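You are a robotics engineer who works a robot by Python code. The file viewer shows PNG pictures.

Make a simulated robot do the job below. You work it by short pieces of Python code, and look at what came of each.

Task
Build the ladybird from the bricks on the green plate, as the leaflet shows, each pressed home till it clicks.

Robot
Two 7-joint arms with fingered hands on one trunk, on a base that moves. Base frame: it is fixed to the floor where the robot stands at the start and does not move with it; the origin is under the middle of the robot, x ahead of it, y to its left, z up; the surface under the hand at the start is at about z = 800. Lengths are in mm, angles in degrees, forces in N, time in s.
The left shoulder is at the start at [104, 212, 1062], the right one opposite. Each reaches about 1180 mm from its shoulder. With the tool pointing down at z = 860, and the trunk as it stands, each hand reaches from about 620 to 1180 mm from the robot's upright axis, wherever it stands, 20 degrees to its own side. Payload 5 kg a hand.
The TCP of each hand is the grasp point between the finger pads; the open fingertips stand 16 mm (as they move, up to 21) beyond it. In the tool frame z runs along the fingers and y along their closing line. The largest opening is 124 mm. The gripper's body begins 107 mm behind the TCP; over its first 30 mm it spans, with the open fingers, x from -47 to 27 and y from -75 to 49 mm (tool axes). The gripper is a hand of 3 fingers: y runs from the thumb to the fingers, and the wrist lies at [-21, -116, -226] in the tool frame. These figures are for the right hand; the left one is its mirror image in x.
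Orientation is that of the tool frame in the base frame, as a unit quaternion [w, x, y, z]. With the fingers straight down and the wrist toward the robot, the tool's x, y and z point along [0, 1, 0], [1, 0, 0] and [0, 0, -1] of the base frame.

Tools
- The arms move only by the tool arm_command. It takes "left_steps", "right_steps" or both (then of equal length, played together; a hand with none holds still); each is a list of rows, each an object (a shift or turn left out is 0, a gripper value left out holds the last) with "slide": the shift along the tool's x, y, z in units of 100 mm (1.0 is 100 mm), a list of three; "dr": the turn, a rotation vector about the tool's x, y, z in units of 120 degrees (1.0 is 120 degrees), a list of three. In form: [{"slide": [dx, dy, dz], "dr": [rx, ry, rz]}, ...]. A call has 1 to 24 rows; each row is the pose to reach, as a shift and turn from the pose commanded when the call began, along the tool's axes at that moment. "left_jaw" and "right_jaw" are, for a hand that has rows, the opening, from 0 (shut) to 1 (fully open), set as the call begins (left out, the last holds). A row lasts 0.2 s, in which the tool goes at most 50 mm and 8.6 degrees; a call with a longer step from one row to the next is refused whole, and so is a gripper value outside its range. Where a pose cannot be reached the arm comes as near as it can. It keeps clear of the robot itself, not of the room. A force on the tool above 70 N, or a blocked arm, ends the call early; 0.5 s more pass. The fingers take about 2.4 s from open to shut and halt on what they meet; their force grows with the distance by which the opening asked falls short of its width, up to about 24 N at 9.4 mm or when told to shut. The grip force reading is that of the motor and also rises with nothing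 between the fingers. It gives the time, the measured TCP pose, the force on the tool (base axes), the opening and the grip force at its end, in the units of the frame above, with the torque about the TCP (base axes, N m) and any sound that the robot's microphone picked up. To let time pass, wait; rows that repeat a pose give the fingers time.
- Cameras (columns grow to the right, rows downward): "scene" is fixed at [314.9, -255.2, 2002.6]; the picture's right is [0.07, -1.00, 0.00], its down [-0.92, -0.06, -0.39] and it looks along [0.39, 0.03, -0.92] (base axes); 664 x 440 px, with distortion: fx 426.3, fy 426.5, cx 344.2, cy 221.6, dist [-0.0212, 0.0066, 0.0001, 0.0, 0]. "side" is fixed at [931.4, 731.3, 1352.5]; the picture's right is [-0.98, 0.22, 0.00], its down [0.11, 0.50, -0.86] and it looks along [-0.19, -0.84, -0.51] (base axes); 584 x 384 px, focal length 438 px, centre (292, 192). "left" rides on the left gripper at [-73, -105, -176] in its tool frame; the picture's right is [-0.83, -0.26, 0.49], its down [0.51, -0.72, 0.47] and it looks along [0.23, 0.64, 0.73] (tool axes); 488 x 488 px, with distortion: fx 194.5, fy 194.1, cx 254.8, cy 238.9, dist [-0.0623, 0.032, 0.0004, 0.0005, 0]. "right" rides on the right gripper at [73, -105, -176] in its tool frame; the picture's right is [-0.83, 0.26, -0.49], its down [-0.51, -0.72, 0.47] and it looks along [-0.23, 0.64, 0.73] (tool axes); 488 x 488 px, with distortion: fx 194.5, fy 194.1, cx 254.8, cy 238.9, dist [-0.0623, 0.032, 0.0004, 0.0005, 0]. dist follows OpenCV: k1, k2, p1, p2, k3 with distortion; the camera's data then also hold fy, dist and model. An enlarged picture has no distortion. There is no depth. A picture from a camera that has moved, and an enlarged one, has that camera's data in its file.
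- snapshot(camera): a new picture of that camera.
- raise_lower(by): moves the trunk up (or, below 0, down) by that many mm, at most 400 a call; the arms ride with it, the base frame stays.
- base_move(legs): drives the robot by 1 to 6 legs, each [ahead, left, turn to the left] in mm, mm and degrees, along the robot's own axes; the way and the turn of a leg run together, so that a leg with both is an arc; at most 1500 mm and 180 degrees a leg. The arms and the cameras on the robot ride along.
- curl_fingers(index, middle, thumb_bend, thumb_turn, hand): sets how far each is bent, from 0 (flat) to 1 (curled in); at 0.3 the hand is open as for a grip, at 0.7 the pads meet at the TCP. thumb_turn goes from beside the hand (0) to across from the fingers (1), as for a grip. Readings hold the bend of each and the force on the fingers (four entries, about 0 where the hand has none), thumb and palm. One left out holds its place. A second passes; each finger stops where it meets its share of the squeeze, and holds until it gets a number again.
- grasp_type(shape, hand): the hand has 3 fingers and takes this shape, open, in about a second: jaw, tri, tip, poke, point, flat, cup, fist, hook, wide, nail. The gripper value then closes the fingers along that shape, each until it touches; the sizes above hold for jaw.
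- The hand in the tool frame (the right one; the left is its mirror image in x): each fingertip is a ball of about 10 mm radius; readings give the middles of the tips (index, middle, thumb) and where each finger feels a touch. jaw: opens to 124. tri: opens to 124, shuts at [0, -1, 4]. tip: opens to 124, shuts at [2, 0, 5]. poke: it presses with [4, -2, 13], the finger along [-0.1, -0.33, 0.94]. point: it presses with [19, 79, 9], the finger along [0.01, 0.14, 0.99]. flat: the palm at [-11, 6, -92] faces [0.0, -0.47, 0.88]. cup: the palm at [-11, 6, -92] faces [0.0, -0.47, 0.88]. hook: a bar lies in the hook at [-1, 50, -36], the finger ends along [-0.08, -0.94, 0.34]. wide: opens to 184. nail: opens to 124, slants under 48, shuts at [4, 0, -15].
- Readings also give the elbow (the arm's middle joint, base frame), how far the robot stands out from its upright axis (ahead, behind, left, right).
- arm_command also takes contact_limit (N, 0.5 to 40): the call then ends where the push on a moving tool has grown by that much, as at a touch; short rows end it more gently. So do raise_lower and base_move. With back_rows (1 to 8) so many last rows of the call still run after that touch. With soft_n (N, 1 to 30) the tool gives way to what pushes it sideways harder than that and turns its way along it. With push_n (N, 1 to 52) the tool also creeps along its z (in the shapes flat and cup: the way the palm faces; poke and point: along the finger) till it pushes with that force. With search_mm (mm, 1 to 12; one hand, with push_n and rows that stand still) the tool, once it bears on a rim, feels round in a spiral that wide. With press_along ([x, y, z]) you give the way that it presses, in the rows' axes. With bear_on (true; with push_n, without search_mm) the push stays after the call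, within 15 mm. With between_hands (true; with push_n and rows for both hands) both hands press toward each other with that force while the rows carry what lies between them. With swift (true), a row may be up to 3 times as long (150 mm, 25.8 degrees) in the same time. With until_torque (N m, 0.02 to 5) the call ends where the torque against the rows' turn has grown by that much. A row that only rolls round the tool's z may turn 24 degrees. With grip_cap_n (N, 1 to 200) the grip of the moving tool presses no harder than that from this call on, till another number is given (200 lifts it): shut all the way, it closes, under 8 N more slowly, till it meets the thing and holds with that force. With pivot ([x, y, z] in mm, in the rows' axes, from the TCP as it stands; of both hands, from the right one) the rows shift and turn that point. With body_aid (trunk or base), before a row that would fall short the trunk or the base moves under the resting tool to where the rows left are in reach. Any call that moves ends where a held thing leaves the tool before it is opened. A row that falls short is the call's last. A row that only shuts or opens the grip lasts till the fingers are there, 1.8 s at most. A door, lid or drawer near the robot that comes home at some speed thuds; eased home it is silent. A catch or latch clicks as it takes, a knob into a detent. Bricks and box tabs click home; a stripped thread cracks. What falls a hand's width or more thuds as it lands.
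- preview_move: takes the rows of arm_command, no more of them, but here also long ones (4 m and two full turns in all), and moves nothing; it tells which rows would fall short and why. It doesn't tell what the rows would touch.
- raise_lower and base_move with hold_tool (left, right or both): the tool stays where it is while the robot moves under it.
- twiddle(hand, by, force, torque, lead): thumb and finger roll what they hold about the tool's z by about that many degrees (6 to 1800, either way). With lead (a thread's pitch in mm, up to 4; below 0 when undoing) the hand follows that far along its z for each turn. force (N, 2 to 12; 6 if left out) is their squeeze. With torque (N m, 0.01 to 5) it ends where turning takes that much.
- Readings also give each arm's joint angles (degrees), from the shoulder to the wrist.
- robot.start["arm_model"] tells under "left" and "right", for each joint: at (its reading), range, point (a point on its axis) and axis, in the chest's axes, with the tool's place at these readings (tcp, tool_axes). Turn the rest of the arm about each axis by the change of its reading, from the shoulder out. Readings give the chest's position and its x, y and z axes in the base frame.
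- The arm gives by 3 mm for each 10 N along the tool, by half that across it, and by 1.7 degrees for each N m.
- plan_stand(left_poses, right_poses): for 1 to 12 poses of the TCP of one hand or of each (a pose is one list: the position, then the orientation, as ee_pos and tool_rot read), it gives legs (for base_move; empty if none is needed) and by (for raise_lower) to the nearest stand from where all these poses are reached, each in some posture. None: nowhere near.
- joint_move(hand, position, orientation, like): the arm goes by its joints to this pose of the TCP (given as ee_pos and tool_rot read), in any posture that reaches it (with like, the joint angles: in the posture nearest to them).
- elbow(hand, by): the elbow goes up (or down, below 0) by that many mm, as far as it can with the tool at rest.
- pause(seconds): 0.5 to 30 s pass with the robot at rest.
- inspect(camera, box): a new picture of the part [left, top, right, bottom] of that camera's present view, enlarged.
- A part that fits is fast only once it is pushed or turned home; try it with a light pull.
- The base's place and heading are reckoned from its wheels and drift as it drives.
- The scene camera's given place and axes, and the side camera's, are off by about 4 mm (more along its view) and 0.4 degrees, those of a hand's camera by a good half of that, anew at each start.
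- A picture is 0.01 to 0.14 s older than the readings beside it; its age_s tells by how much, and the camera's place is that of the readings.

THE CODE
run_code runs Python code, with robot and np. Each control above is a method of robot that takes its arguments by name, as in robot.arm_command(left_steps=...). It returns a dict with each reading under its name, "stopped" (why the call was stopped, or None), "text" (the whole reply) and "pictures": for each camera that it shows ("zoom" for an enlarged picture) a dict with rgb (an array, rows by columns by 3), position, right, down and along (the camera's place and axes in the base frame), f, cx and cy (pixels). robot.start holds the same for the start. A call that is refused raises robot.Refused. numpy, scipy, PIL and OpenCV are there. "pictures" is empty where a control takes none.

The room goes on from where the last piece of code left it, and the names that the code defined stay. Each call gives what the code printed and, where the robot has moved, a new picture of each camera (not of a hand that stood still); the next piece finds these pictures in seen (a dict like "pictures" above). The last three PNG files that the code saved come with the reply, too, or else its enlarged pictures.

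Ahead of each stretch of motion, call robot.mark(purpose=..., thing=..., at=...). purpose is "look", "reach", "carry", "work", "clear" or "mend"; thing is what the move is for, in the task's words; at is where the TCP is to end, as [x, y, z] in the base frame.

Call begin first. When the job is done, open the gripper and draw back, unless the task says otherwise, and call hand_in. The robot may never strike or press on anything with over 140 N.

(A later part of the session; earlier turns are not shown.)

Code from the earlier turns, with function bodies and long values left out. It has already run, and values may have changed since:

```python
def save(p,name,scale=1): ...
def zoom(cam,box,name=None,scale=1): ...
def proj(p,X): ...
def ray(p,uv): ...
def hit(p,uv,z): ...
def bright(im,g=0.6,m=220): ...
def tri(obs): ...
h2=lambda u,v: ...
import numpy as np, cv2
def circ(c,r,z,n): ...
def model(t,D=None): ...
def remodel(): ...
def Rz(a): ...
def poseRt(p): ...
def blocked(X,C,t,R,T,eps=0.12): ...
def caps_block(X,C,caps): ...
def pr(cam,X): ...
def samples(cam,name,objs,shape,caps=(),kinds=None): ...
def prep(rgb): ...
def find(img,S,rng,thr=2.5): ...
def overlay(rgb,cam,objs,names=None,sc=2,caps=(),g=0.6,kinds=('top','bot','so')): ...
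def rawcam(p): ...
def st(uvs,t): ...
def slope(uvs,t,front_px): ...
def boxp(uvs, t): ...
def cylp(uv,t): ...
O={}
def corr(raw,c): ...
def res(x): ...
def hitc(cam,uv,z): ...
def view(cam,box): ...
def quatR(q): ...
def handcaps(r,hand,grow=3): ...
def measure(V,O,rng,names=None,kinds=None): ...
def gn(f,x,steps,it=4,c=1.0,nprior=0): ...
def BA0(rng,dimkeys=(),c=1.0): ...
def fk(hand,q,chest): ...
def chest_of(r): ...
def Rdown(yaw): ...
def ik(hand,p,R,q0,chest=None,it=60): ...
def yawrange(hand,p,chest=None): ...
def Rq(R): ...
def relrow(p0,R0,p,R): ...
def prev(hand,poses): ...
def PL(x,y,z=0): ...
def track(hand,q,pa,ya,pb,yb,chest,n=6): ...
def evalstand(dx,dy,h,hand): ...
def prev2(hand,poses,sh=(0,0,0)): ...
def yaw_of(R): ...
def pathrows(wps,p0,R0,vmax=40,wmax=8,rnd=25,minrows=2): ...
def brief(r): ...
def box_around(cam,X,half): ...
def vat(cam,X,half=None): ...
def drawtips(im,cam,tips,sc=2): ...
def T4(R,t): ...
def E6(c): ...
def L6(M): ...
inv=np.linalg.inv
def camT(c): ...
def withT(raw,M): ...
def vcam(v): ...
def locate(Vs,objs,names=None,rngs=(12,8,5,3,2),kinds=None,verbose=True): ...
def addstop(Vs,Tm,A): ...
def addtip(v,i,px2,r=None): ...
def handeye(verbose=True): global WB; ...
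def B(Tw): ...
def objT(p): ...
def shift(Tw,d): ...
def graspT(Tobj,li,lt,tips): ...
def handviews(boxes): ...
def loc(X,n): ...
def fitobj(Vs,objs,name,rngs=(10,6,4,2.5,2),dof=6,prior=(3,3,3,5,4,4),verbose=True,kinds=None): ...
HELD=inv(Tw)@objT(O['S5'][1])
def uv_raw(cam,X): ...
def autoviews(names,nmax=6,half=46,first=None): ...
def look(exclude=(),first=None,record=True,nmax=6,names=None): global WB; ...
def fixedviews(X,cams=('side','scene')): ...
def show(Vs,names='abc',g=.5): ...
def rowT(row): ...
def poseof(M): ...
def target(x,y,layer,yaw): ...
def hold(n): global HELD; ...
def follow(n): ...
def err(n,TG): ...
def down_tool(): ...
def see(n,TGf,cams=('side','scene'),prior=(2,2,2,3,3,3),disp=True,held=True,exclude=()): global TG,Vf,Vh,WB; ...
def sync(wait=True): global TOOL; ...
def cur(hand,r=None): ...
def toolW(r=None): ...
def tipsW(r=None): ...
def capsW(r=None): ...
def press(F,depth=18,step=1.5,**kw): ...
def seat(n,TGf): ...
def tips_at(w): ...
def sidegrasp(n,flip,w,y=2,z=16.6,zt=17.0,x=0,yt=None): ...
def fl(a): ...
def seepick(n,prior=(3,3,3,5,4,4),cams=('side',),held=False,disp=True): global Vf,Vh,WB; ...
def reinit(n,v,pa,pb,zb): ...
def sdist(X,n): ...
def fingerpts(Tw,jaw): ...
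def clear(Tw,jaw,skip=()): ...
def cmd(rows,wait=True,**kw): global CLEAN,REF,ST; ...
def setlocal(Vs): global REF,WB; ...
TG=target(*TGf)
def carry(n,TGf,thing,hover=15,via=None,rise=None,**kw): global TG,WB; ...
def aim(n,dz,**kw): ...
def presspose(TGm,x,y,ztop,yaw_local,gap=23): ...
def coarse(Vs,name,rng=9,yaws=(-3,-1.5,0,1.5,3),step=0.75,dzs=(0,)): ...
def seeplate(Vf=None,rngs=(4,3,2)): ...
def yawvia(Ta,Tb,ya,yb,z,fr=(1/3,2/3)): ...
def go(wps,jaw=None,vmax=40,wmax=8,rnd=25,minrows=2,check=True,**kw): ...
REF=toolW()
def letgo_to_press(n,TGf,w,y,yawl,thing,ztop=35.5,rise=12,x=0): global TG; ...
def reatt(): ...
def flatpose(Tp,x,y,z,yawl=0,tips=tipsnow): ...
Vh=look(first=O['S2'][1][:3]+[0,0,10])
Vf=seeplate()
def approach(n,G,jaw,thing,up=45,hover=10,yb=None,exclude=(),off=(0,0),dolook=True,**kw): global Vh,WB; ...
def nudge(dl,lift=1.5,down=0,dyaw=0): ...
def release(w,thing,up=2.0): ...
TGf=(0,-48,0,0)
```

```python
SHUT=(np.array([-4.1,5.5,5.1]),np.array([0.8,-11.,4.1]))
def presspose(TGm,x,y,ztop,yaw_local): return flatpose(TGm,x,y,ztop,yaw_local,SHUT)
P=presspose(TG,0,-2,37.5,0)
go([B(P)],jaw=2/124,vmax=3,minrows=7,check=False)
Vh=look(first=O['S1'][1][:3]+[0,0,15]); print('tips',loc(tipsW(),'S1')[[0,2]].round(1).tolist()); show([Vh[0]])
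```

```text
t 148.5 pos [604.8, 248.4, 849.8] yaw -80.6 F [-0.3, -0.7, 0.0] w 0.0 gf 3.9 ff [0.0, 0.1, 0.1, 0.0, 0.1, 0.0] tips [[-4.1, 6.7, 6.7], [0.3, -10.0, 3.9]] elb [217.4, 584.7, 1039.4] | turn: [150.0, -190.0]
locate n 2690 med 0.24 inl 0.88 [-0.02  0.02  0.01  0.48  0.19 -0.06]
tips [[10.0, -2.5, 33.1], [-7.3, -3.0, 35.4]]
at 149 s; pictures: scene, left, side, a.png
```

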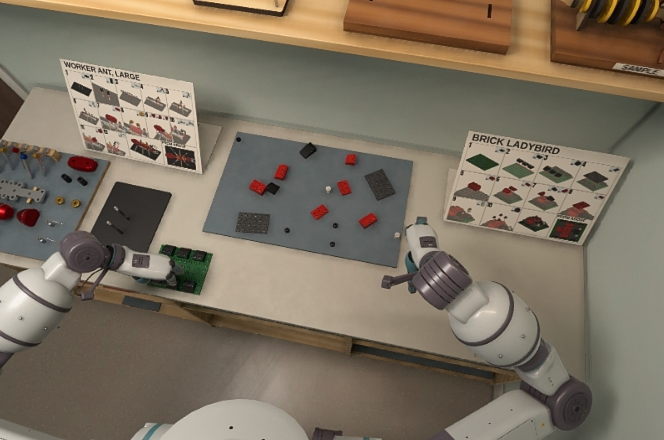

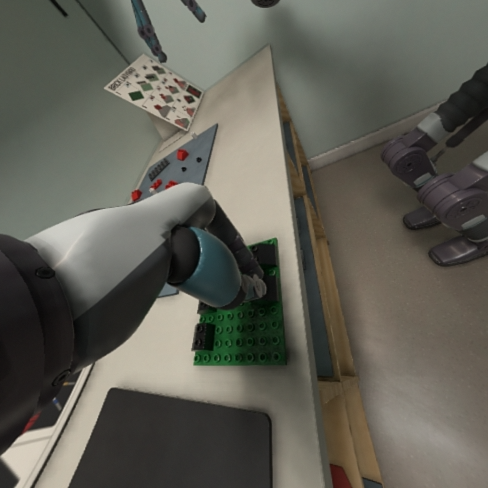

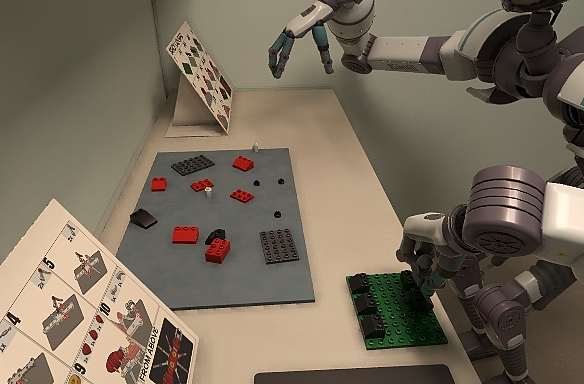

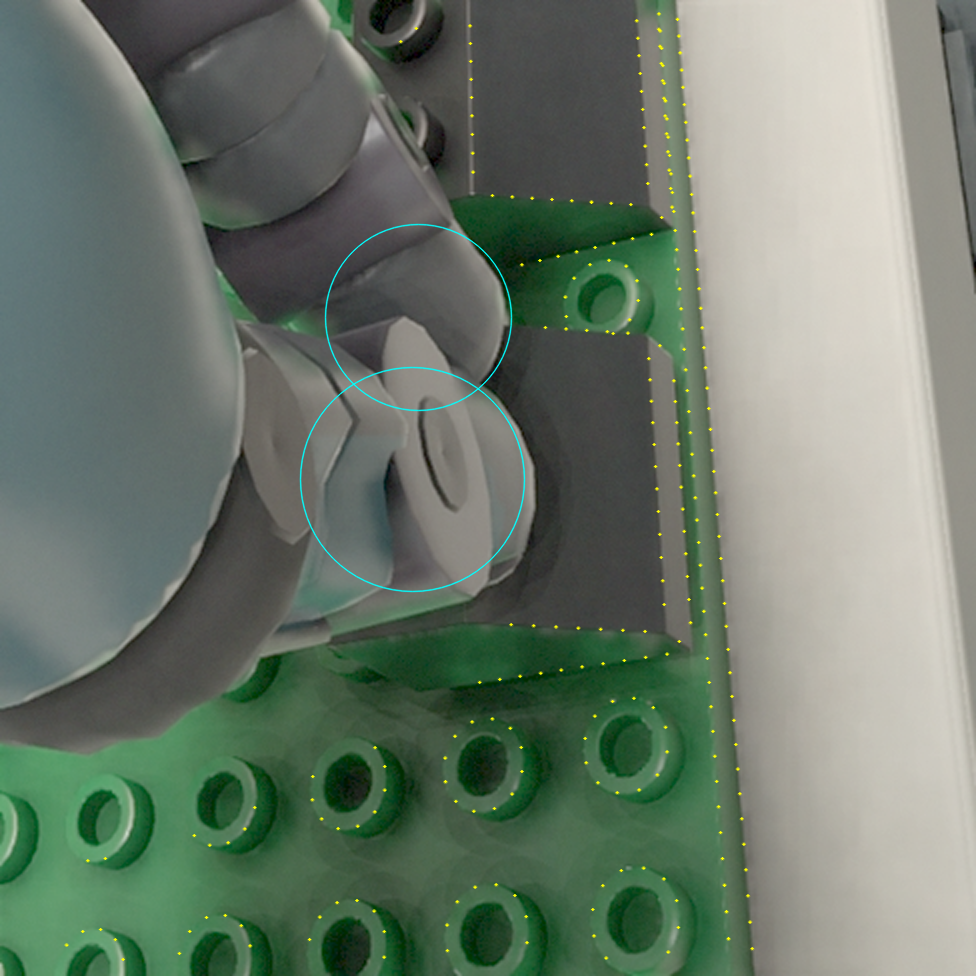

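```python
def press(F,depth=18,step=1.5,off=(0,0),**kw):
    R=(REF if REF is not None else toolW())[:3,:3]; d=R.T@np.array([0,0,-1.]); o=R.T@(TG[:3,:3]@np.array([off[0],off[1],0.])); n=int(np.ceil(depth/step))
    zs=[step*(i+1) for i in range(n)]
    if np.any(off): zs=[0.5]+zs
    return cmd([{'slide':fl((d*z_+o)/100),'dr':[0,0,0]} for z_ in zs],contact_limit=F,**kw)
r=press(40,depth=36,step=4,off=(-1,1.0))
O['S1'][1]=poseof(TG)
e=see('S1',TGf,held=False,disp=False); show([Vh[0],Vf[0]])
```

```text
t 150.9 pos [606.1, 248.6, 844.4] yaw -80.5 F [2.7, 1.4, 6.5] w 0.0 gf 4.5 ff [10.3, 0.0, 0.0, 0.0, 0.0, 0.0] tips [[-4.0, 5.2, 5.1], [0.3, -11.1, 3.4]] elb [216.1, 583.7, 1036.2] STOPPED:stopped in row 9 (left hand): force | left_touch: [[-0.3, 2.5, 9.8], -, -] / turn: [150.0, -190.0] / heard: click
fit green [650.06 249.46 799.77 -97.07   0.     0.  ] n [1203, 965] med 0.16 inl 0.94 sd [0.01 0.01 0.01]
locate n 2601 med 0.24 inl 0.87 [ 0.05 -0.02 -0.09  0.02 -0.35  0.34]
fit S1 [602.34 255.4  806.03 -97.1    0.36  -0.  ] n [42, 104, 49] med 0.18 inl 0.91 sd [0.06 0.1  0.08 0.2  0.3  0.24]
ERR [-0.02 -0.09 -0.14 -0.03 -0.04  0.36] tips [[8.4, -0.5, 32.8], [-8.5, -1.1, 33.8]]
at 151 s; pictures: scene, left, side, a.png, b.png
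```

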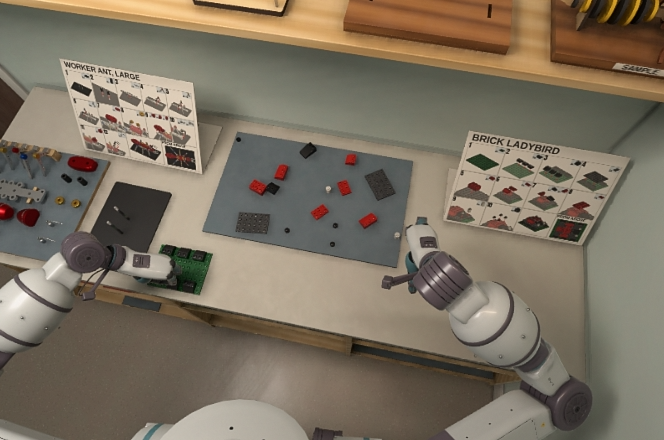

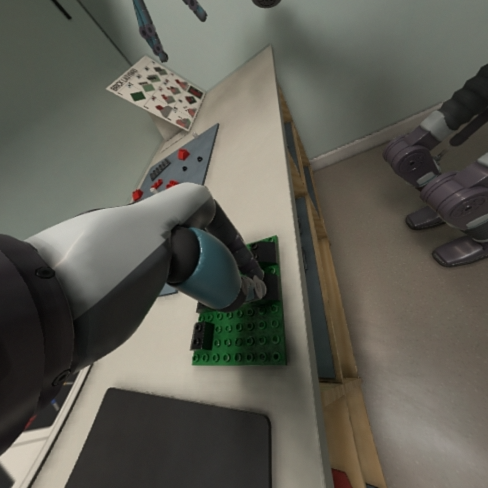

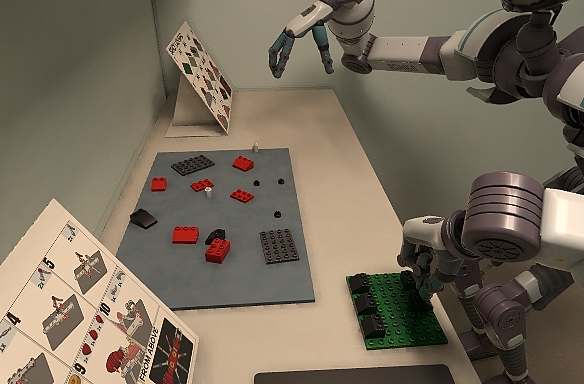

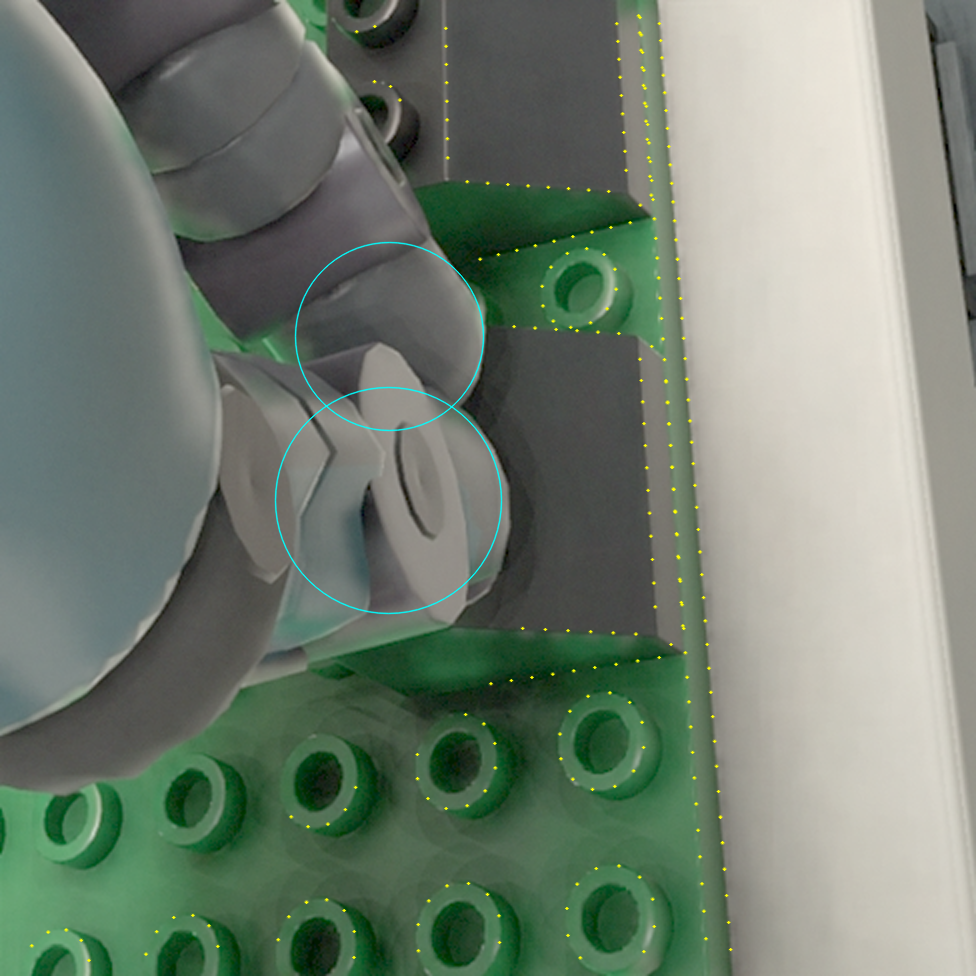

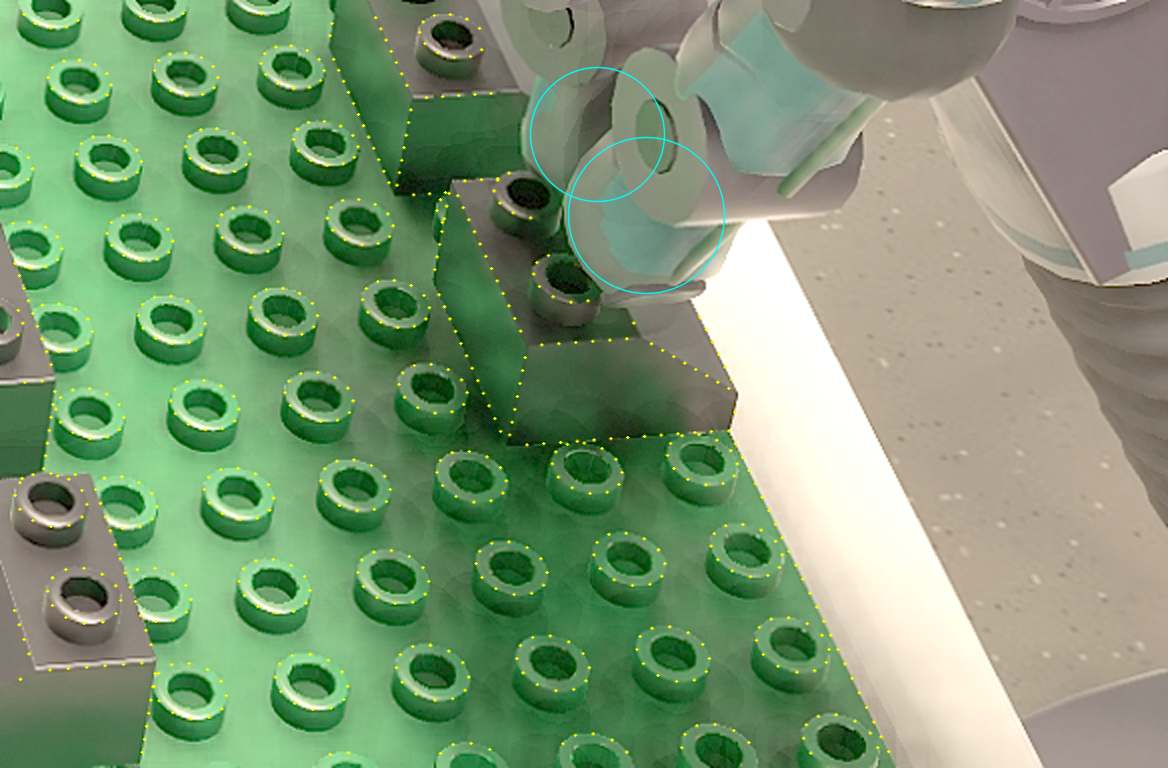

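```python
seat('S1',TGf)
G=sidegrasp('S5',False,31.6,y=3.5,z=19,zt=17); G0=sidegrasp('S5',False,31.6,y=-6.5,z=19,zt=17)
print(yaw_of(G[:3,:3]),clear(G,52),clear(G0,52))
REF=shift(toolW(),(0,0,-2))
approach('S5',G0,52,'black slope',hover=14); show([Vh[0]])
```

```text
65.41941224072998 {'RB': [-7.5, 41.5, 26.6, 21.5]} {'RB': [2.4, 41.5, 26.6, 21.4]}
t 155.6 pos [935.1, 1.0, 838.0] yaw 65.3 F [0.1, -0.1, -0.7] w 52.0 gf 0.0 ff [0.1, 0.1, 0.0, 0.0, 0.1, 0.0] tips [[-0.2, 34.9, 4.4], [-0.1, -37.4, 4.0]] elb [599.0, 245.0, 1049.8] | turn: [220.0, -80.0]
fit green [650.06 249.45 799.77 -97.07   0.     0.  ] n [1215, 1386] med 0.17 inl 0.92 sd [0.01 0.01 0.01]
locate n 1282 med 0.25 inl 0.84 [-0.25 -0.19  0.01  0.62 -0.36  0.28]
tips [[37.3, -3.4, 27.0], [-34.7, -5.9, 21.8]] to go [-0.01 -2.85 -6.02]
at 156 s; pictures: scene, left, side, a.png
```

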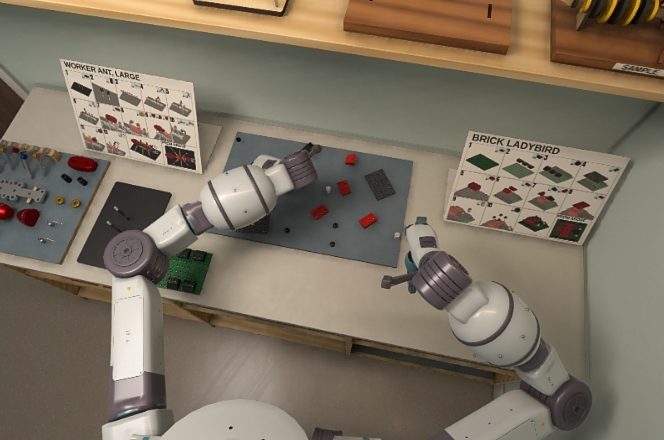

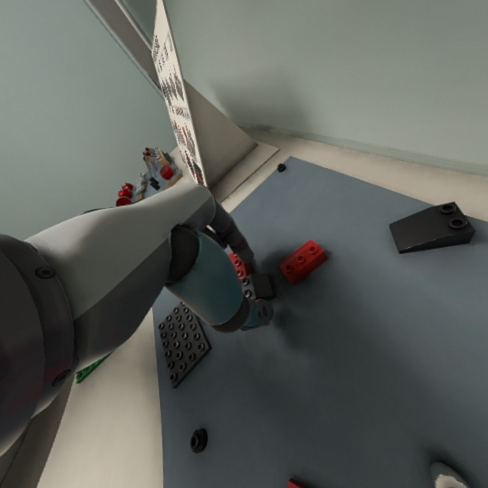

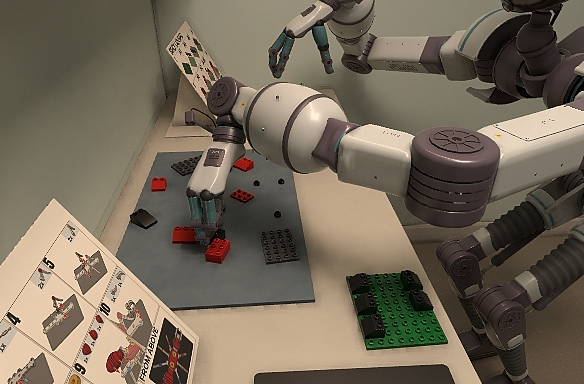

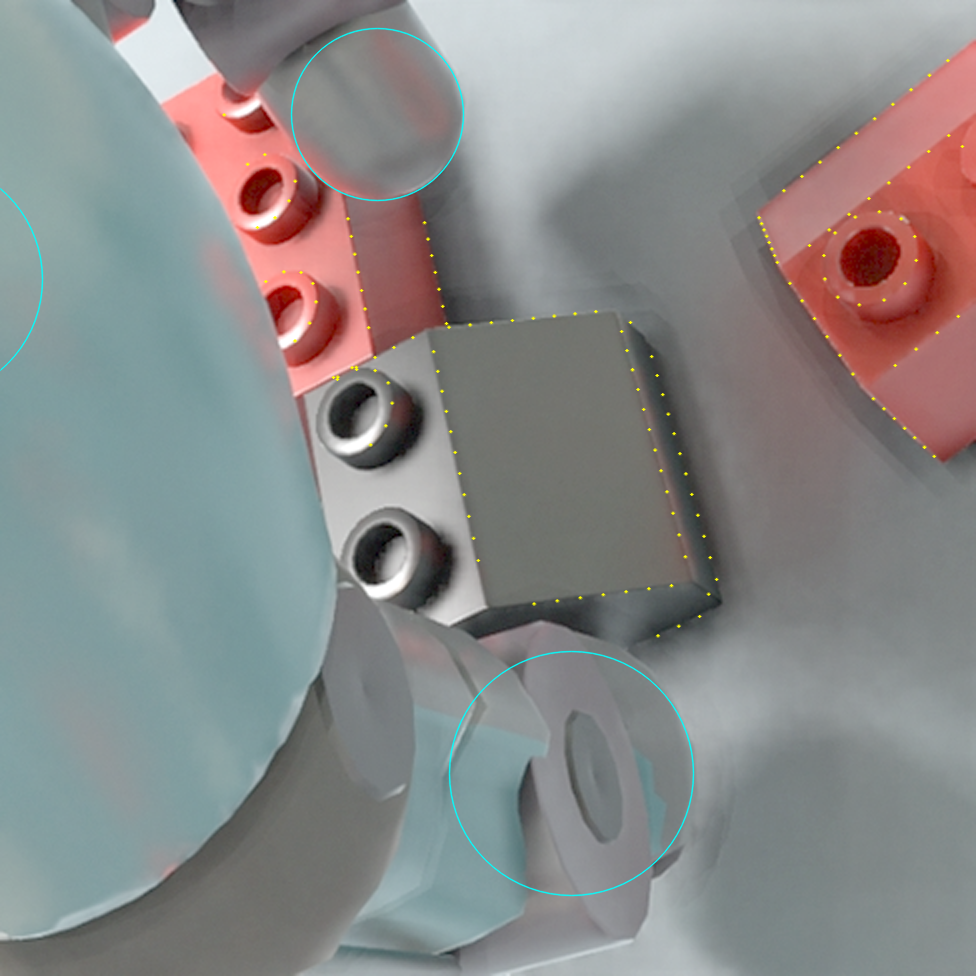

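```python
G1_=sidegrasp('S5',False,31.6,y=4.8,z=19,zt=17)
go([B(shift(G0,(0,0,3))),B(G0),B(G1_)],vmax=4,rnd=2,check=False)
Vh=look(exclude=['RB','S5'],first=O['S5'][1][:3]+[0,0,14]); Vf=fixedviews(O['RB'][1][:3])
p=O['RB'][1].copy(); O['RB'][1][:2]+=(Rz(63.4)@[0,7,0])[:2]; print(coarse(Vf[:1]+Vh[:1],'RB',rng=6,yaws=np.arange(-12,12.1,2)))
fitobj([Vh[0]]+Vf[:1],O,'RB',dof=3); fitobj([Vh[0]]+Vf[:1],O,'S5',dof=3); print('tips',loc(tipsW(),'S5')[[0,2]].round(1).tolist()); show([Vh[0],Vf[0]])
```

```text
t 157.1 pos [924.0, 4.8, 831.8] yaw 65.4 F [-0.6, 1.5, -0.4] w 52.0 gf 0.0 ff [0.0, 0.0, 0.0, 0.0, 0.1, 0.0] tips [[-0.2, 34.9, 4.4], [-0.1, -37.4, 4.0]] elb [597.9, 254.8, 1091.9] | turn: [260.0, -70.0]
locate n 1019 med 0.20 inl 0.88 [-0.02 -0.15 -0.02 -0.5   0.36  0.07]
[-1.5  1.5  0.  -2.   0.   0. ]
fit RB [ 917.93   58.04  807.62 -119.75    0.      0.  ] n [25, 257] med 0.12 inl 0.96 sd [0.03 0.04 0.11]
fit S5 [928.06   7.77 807.62  63.59   0.     0.  ] n [120, 14] med 0.23 inl 0.92 sd [0.04 0.05 0.18]
tips [[33.6, 6.8, 21.0], [-38.5, 4.7, 16.2]]
at 157 s; pictures: scene, left, side, a.png, b.png
```

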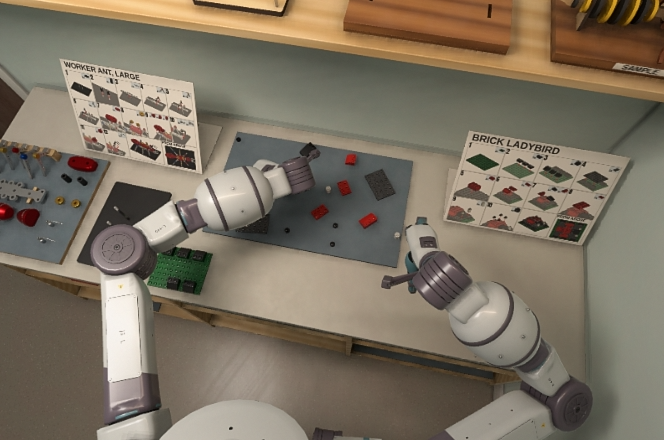

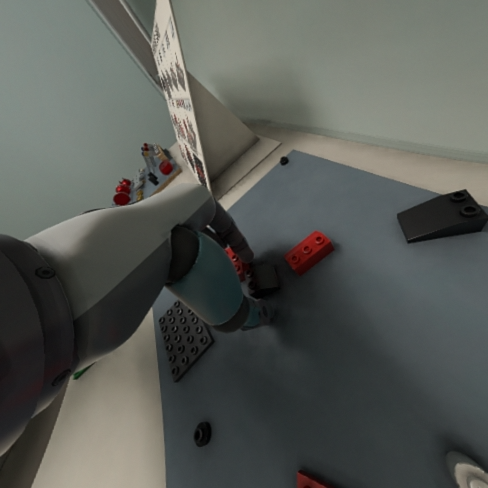

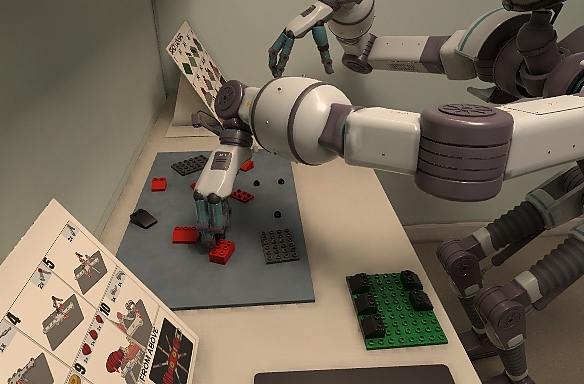

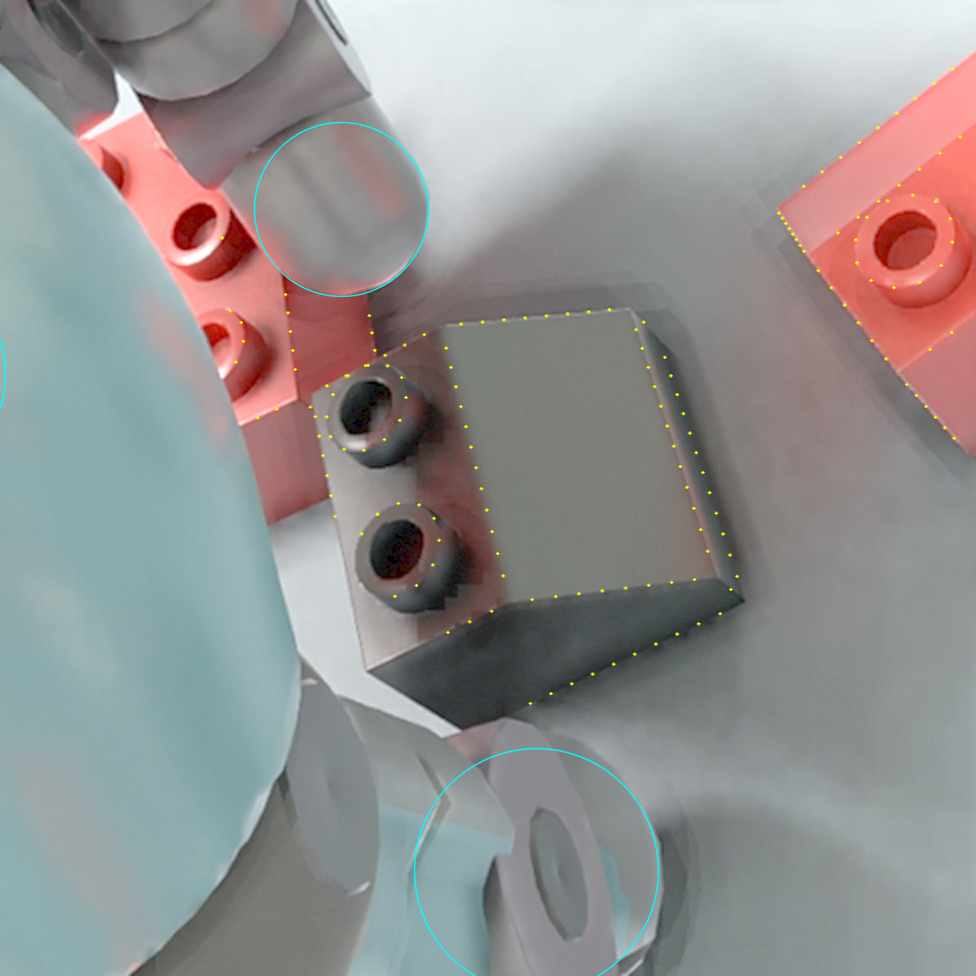

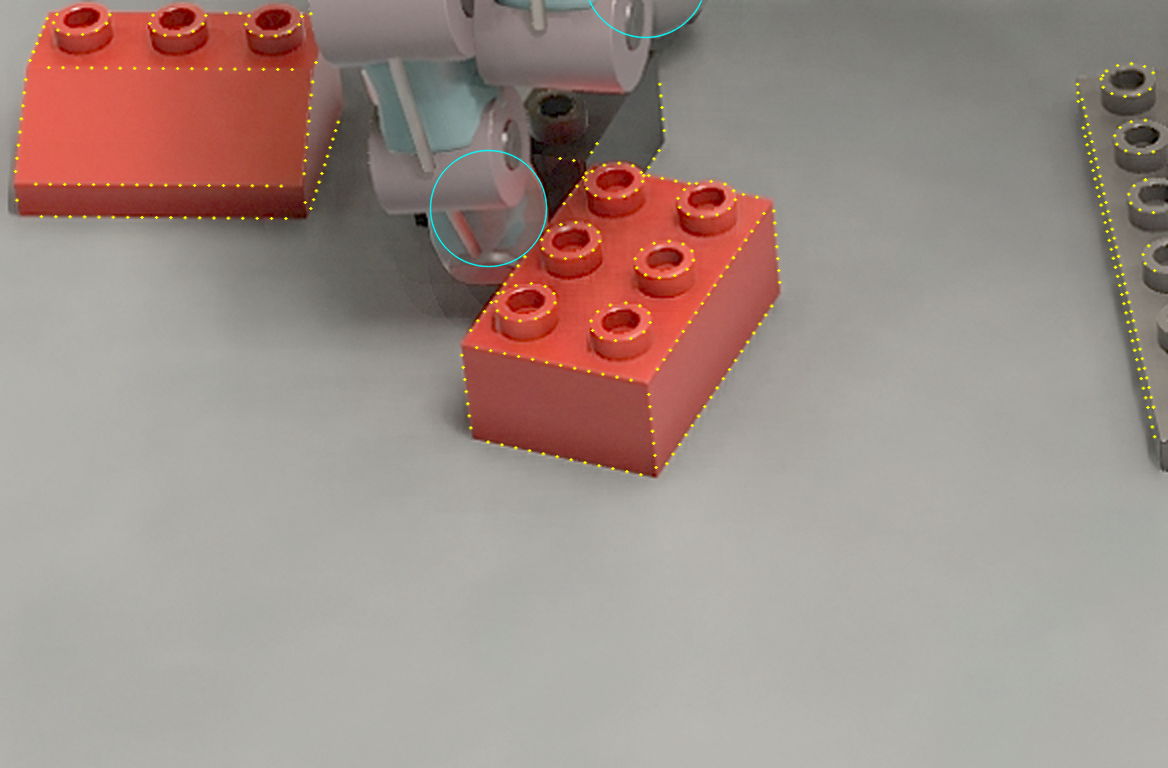

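```python
G=sidegrasp('S5',False,31.6,y=3.0,z=18.7,zt=17)
def closeat(G,jaw,n=7,cap=4,k=2):
    p0,R0=B(REF); r1=relrow(p0,R0,*B(G)); rows=[{'slide':[a*min(1,(i+1)/k) for a in r1['slide']],'dr':[a*min(1,(i+1)/k) for a in r1['dr']]} for i in range(n)]
    return cmd(rows,left_jaw=jaw/124,grip_cap_n=cap)
closeat(G,25,n=8)
seepick('S5',disp=False); show([Vh[0]])
```

```text
t 159.1 pos [927.0, 5.1, 831.3] yaw 65.3 F [0.6, 0.1, -0.9] w 29.5 gf 4.1 ff [3.1, 0.1, 0.0, 0.1, 3.0, 0.0] tips [[-1.6, 24.0, 5.3], [0.2, -25.0, 3.7]] elb [596.1, 252.0, 1107.6] | left_mean force: [0.02, -0.09, 0.02] / left_touch: [[-2.0, 16.0, 3.8], -, [-1.7, -15.4, 4.4]] / turn: [260.0, -70.0]
locate n 1093 med 0.25 inl 0.84 [-0.27 -0.06  0.08  0.79 -0.58  0.09]
fit S5 [929.07   8.84 807.98  63.35   1.29  -0.42] n [89, 17] med 0.24 inl 0.91 sd [0.1  0.16 0.14 0.25 0.46 0.36]
tips [[23.8, 3.1, 17.1], [-25.3, 3.1, 17.0]]
at 159 s; pictures: scene, left, side, a.png
```

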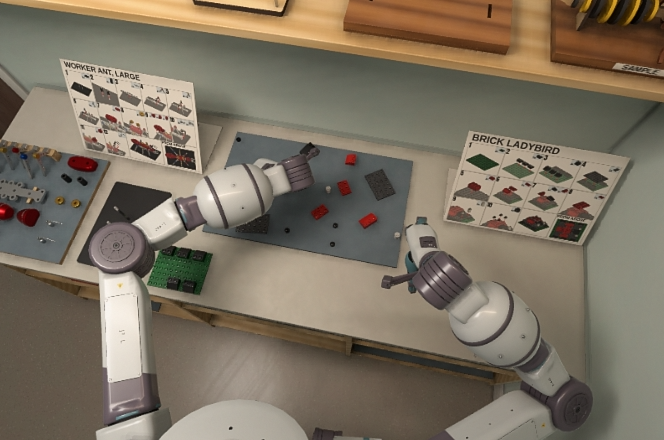

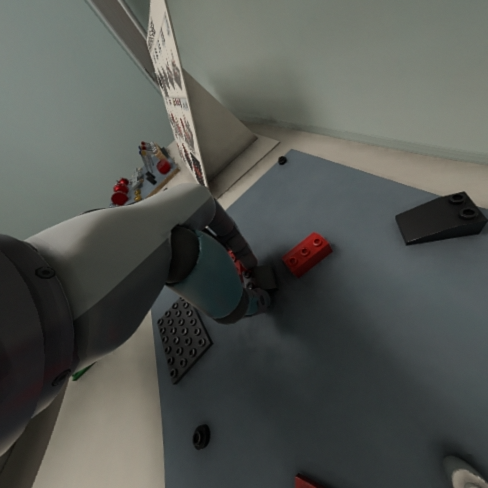

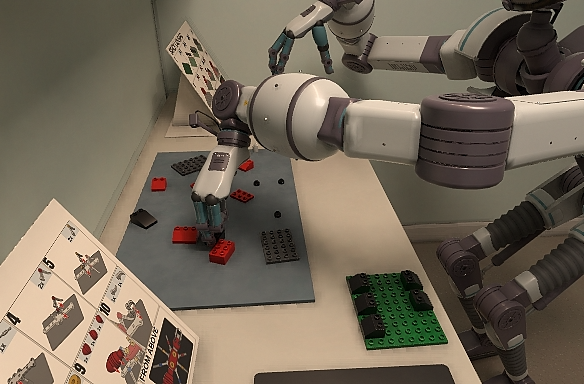

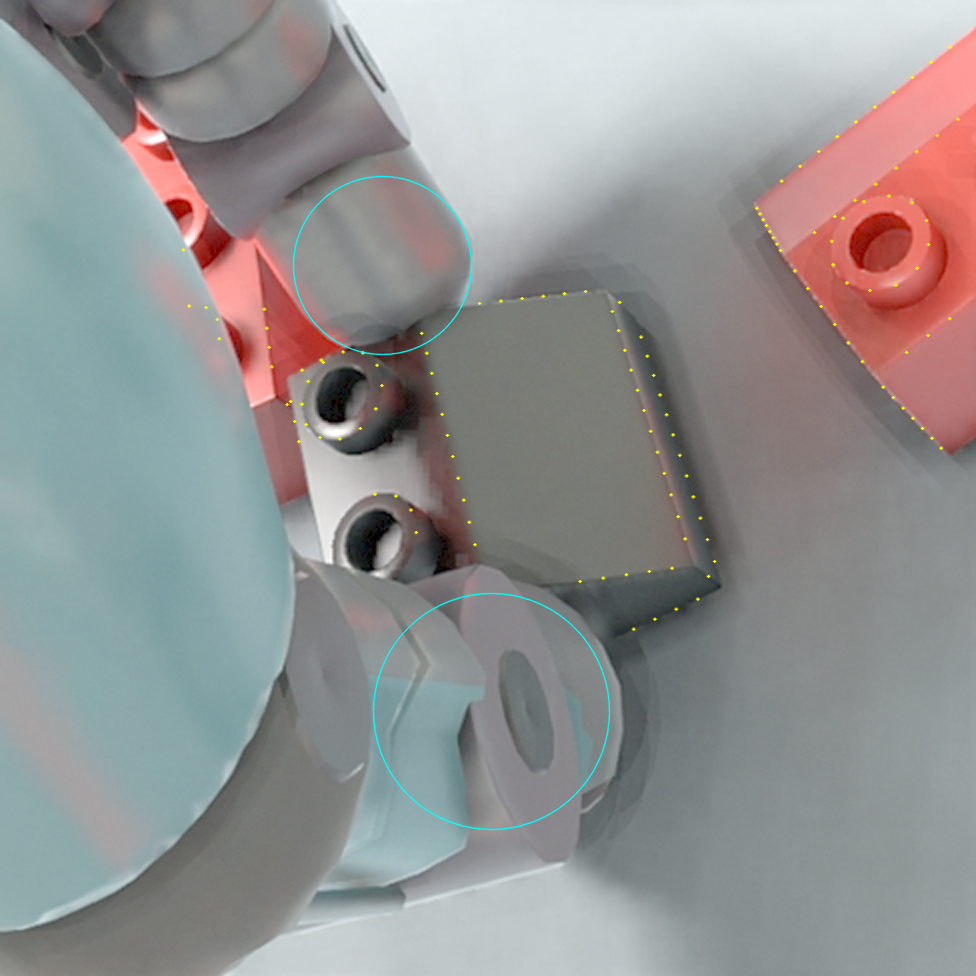

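```python
TGf=(-48,-48,0,0)
r=carry('S5',TGf,'black slope',hover=18)
e=see('S5',TGf,prior=(3,3,3,3,3,3),disp=False); show([Vh[0],Vf[0]])
```

```text
t 164.1 pos [612.5, 296.1, 844.8] yaw -95.1 F [-0.2, 0.0, 0.5] w 29.0 gf 4.4 ff [3.0, 0.1, 0.0, 0.0, 3.0, 0.1] tips [[-1.6, 24.0, 5.3], [0.3, -25.0, 3.5]] elb [230.9, 582.8, 1069.1] | left_touch: [[-2.3, 16.4, 3.5], -, [-0.2, -16.4, 3.9]] / turn: [120.0, -210.0]
fit green [650.05 249.45 799.77 -97.05   0.     0.  ] n [1095, 1338] med 0.17 inl 0.93 sd [0.01 0.01 0.02]
locate n 768 med 0.20 inl 0.93 [-0.05 -0.07  0.06 -0.18 -0.1  -0.46]
fit S5 [606.38 299.84 821.31 -97.34  -0.79   0.23] n [73, 93, 41] med 0.23 inl 0.92 sd [0.06 0.09 0.08 0.15 0.26 0.22]
ERR [ 3.36 -1.53 15.14 -0.29 -0.13 -0.81] tips [[23.6, 3.0, 17.7], [-25.4, 2.9, 18.3]]
at 164 s; pictures: scene, left, side, a.png, b.png
```

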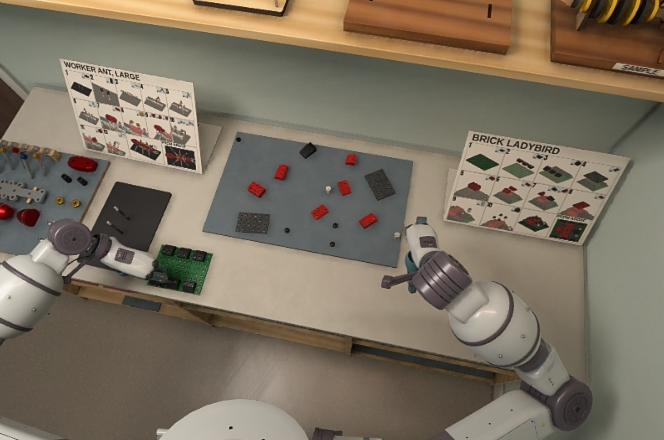

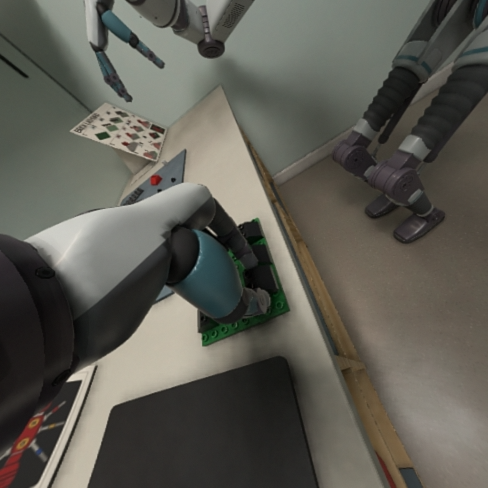

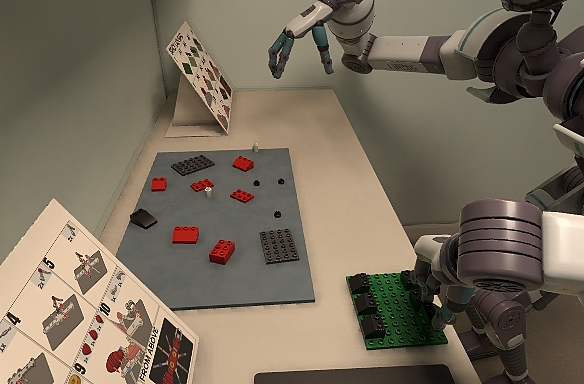

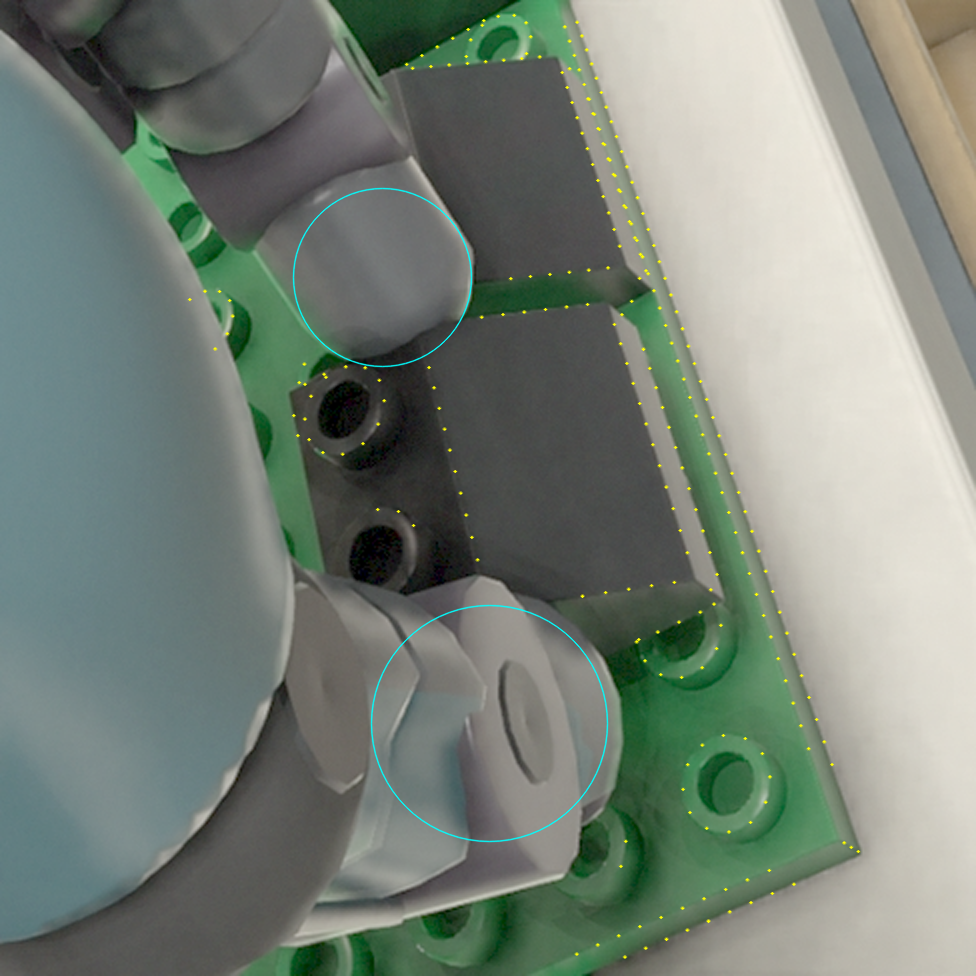

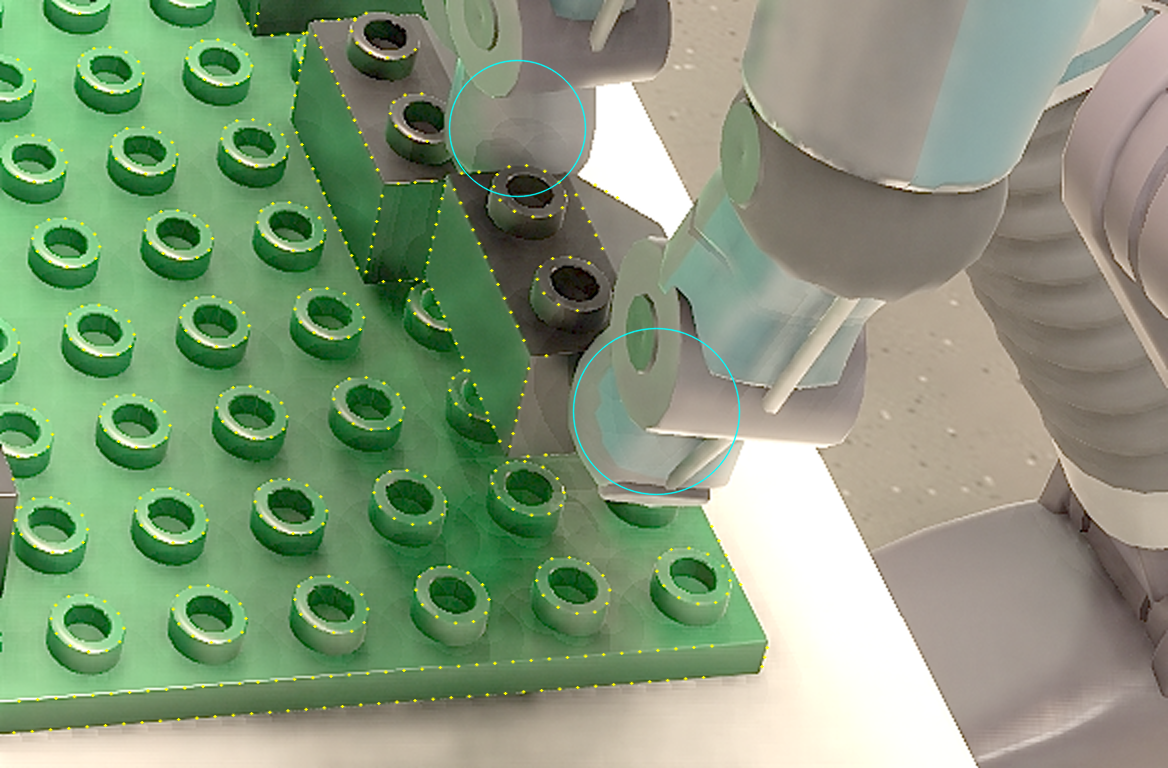

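```python
go([B(shift(TG,(0,0,12))@inv(HELD)),B(shift(TG,(0,0,7.6))@inv(HELD))],vmax=4,rnd=2,check=False)
e=see('S5',TGf,disp=False); show([Vh[0]])
```

```text
t 165.2 pos [615.5, 299.3, 837.5] yaw -94.4 F [0.2, 0.1, -0.4] w 29.0 gf 3.8 ff [3.0, 0.1, 0.1, 0.1, 3.0, 0.1] tips [[-1.6, 24.0, 5.3], [0.3, -25.0, 3.5]] elb [233.7, 579.9, 1071.5] | left_touch: [[-2.4, 15.6, 5.0], -, [-0.6, -15.5, 4.4]] / turn: [120.0, -210.0]
fit green [650.05 249.45 799.77 -97.06   0.     0.  ] n [1044, 1326] med 0.17 inl 0.93 sd [0.01 0.01 0.02]
locate n 999 med 0.21 inl 0.91 [-0.04 -0.06 -0.03  0.41  0.43 -0.56]
fit S5 [608.92 303.42 814.69 -96.86   0.08   0.45] n [75, 91, 42] med 0.18 inl 0.91 sd [0.06 0.09 0.08 0.16 0.27 0.23]
ERR [-0.51  0.55  8.52  0.2  -0.45  0.02] tips [[23.6, 3.1, 17.6], [-25.4, 2.9, 18.1]]
at 165 s; pictures: scene, left, side, a.png
```

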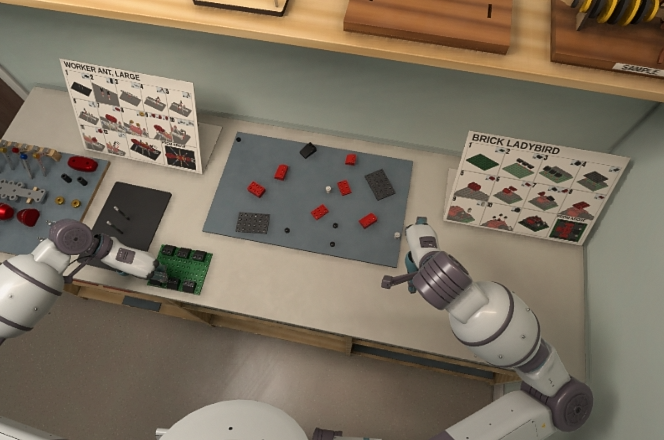

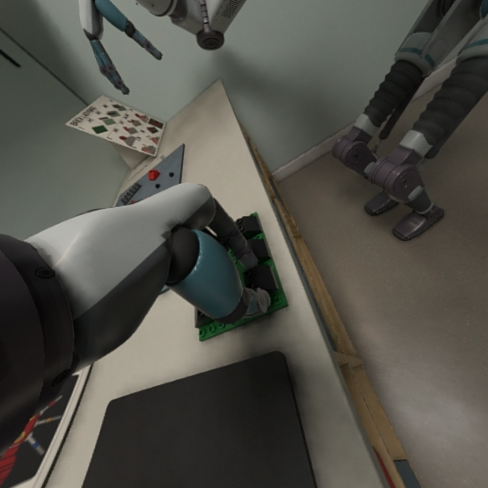

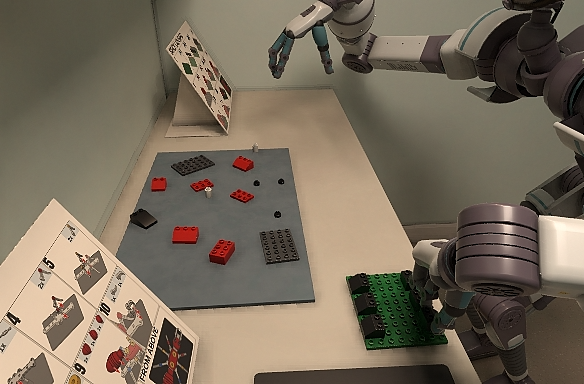

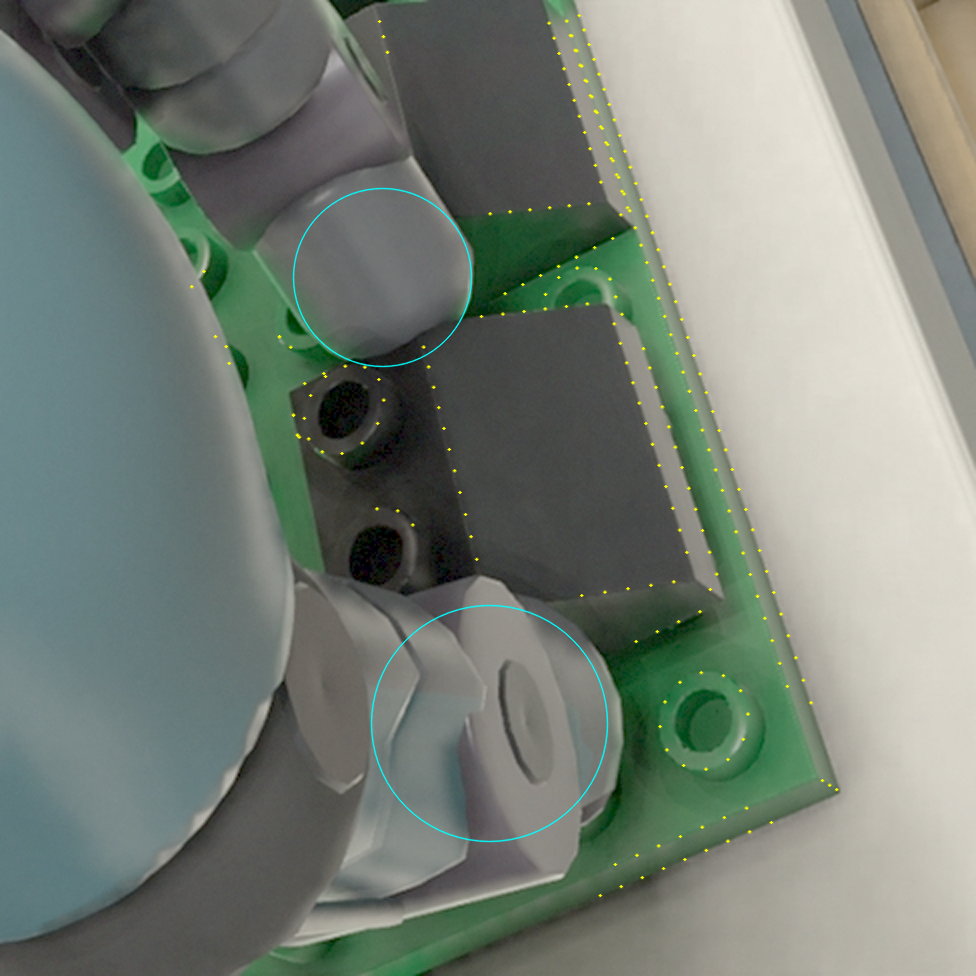

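```python
aim('S5',7.4,minrows=1)
P=letgo_to_press('S5',TGf,35,-2,0,'black slope',rise=13)
O['S5'][1]=poseof(shift(TG,(0,0,3.3)))
e=see('S5',TGf,held=False,disp=False); show([Vh[0]])
```

```text
t 166.0 pos [614.1, 299.1, 836.2] yaw -95.1 F [-0.5, -0.3, -0.7] w 29.0 gf 3.5 ff [2.9, 0.0, 0.0, 0.0, 2.9, 0.0] tips [[-1.6, 24.0, 5.3], [0.3, -25.0, 3.5]] elb [230.3, 580.9, 1070.3] | left_touch: [[-2.5, 16.2, 4.6], -, [-0.9, -16.5, 3.9]] / turn: [120.0, -210.0]
t 167.2 pos [614.1, 299.2, 836.4] yaw -95.1 F [0.0, 0.5, 0.1] w 33.7 gf 0.0 ff [0.2, 0.0, 0.1, 0.0, 0.0, 0.0] tips [[-1.7, 25.5, 5.3], [-0.1, -28.4, 4.1]] elb [230.3, 580.9, 1070.3] | left_mean force: [0.42, -0.11, 0.05] / turn: [120.0, -210.0]
t 168.3 pos [613.5, 298.3, 850.0] yaw -94.9 F [0.2, -0.4, 0.0] w 35.1 gf 0.0 ff [0.1, 0.0, 0.0, 0.0, 0.0, 0.1] tips [[-1.0, 27.3, 5.6], [-0.1, -28.4, 4.1]] elb [231.0, 580.7, 1067.6] | turn: [120.0, -210.0]
fit green [650.05 249.45 799.77 -97.06   0.     0.  ] n [1044, 1388] med 0.17 inl 0.92 sd [0.01 0.01 0.02]
locate n 870 med 0.20 inl 0.93 [ 0.03  0.08 -0.06 -0.65 -0.76  1.11]
fit S5 [608.32 302.97 809.65 -97.07   0.01   0.07] n [92, 104, 43] med 0.18 inl 0.91 sd [0.06 0.1  0.08 0.17 0.27 0.23]
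ERR [ 0.01  0.01  3.48 -0.01 -0.07  0.  ] tips [[27.0, 2.5, 34.7], [-28.7, 1.4, 34.7]]
at 168 s; pictures: scene, left, side, a.png
```

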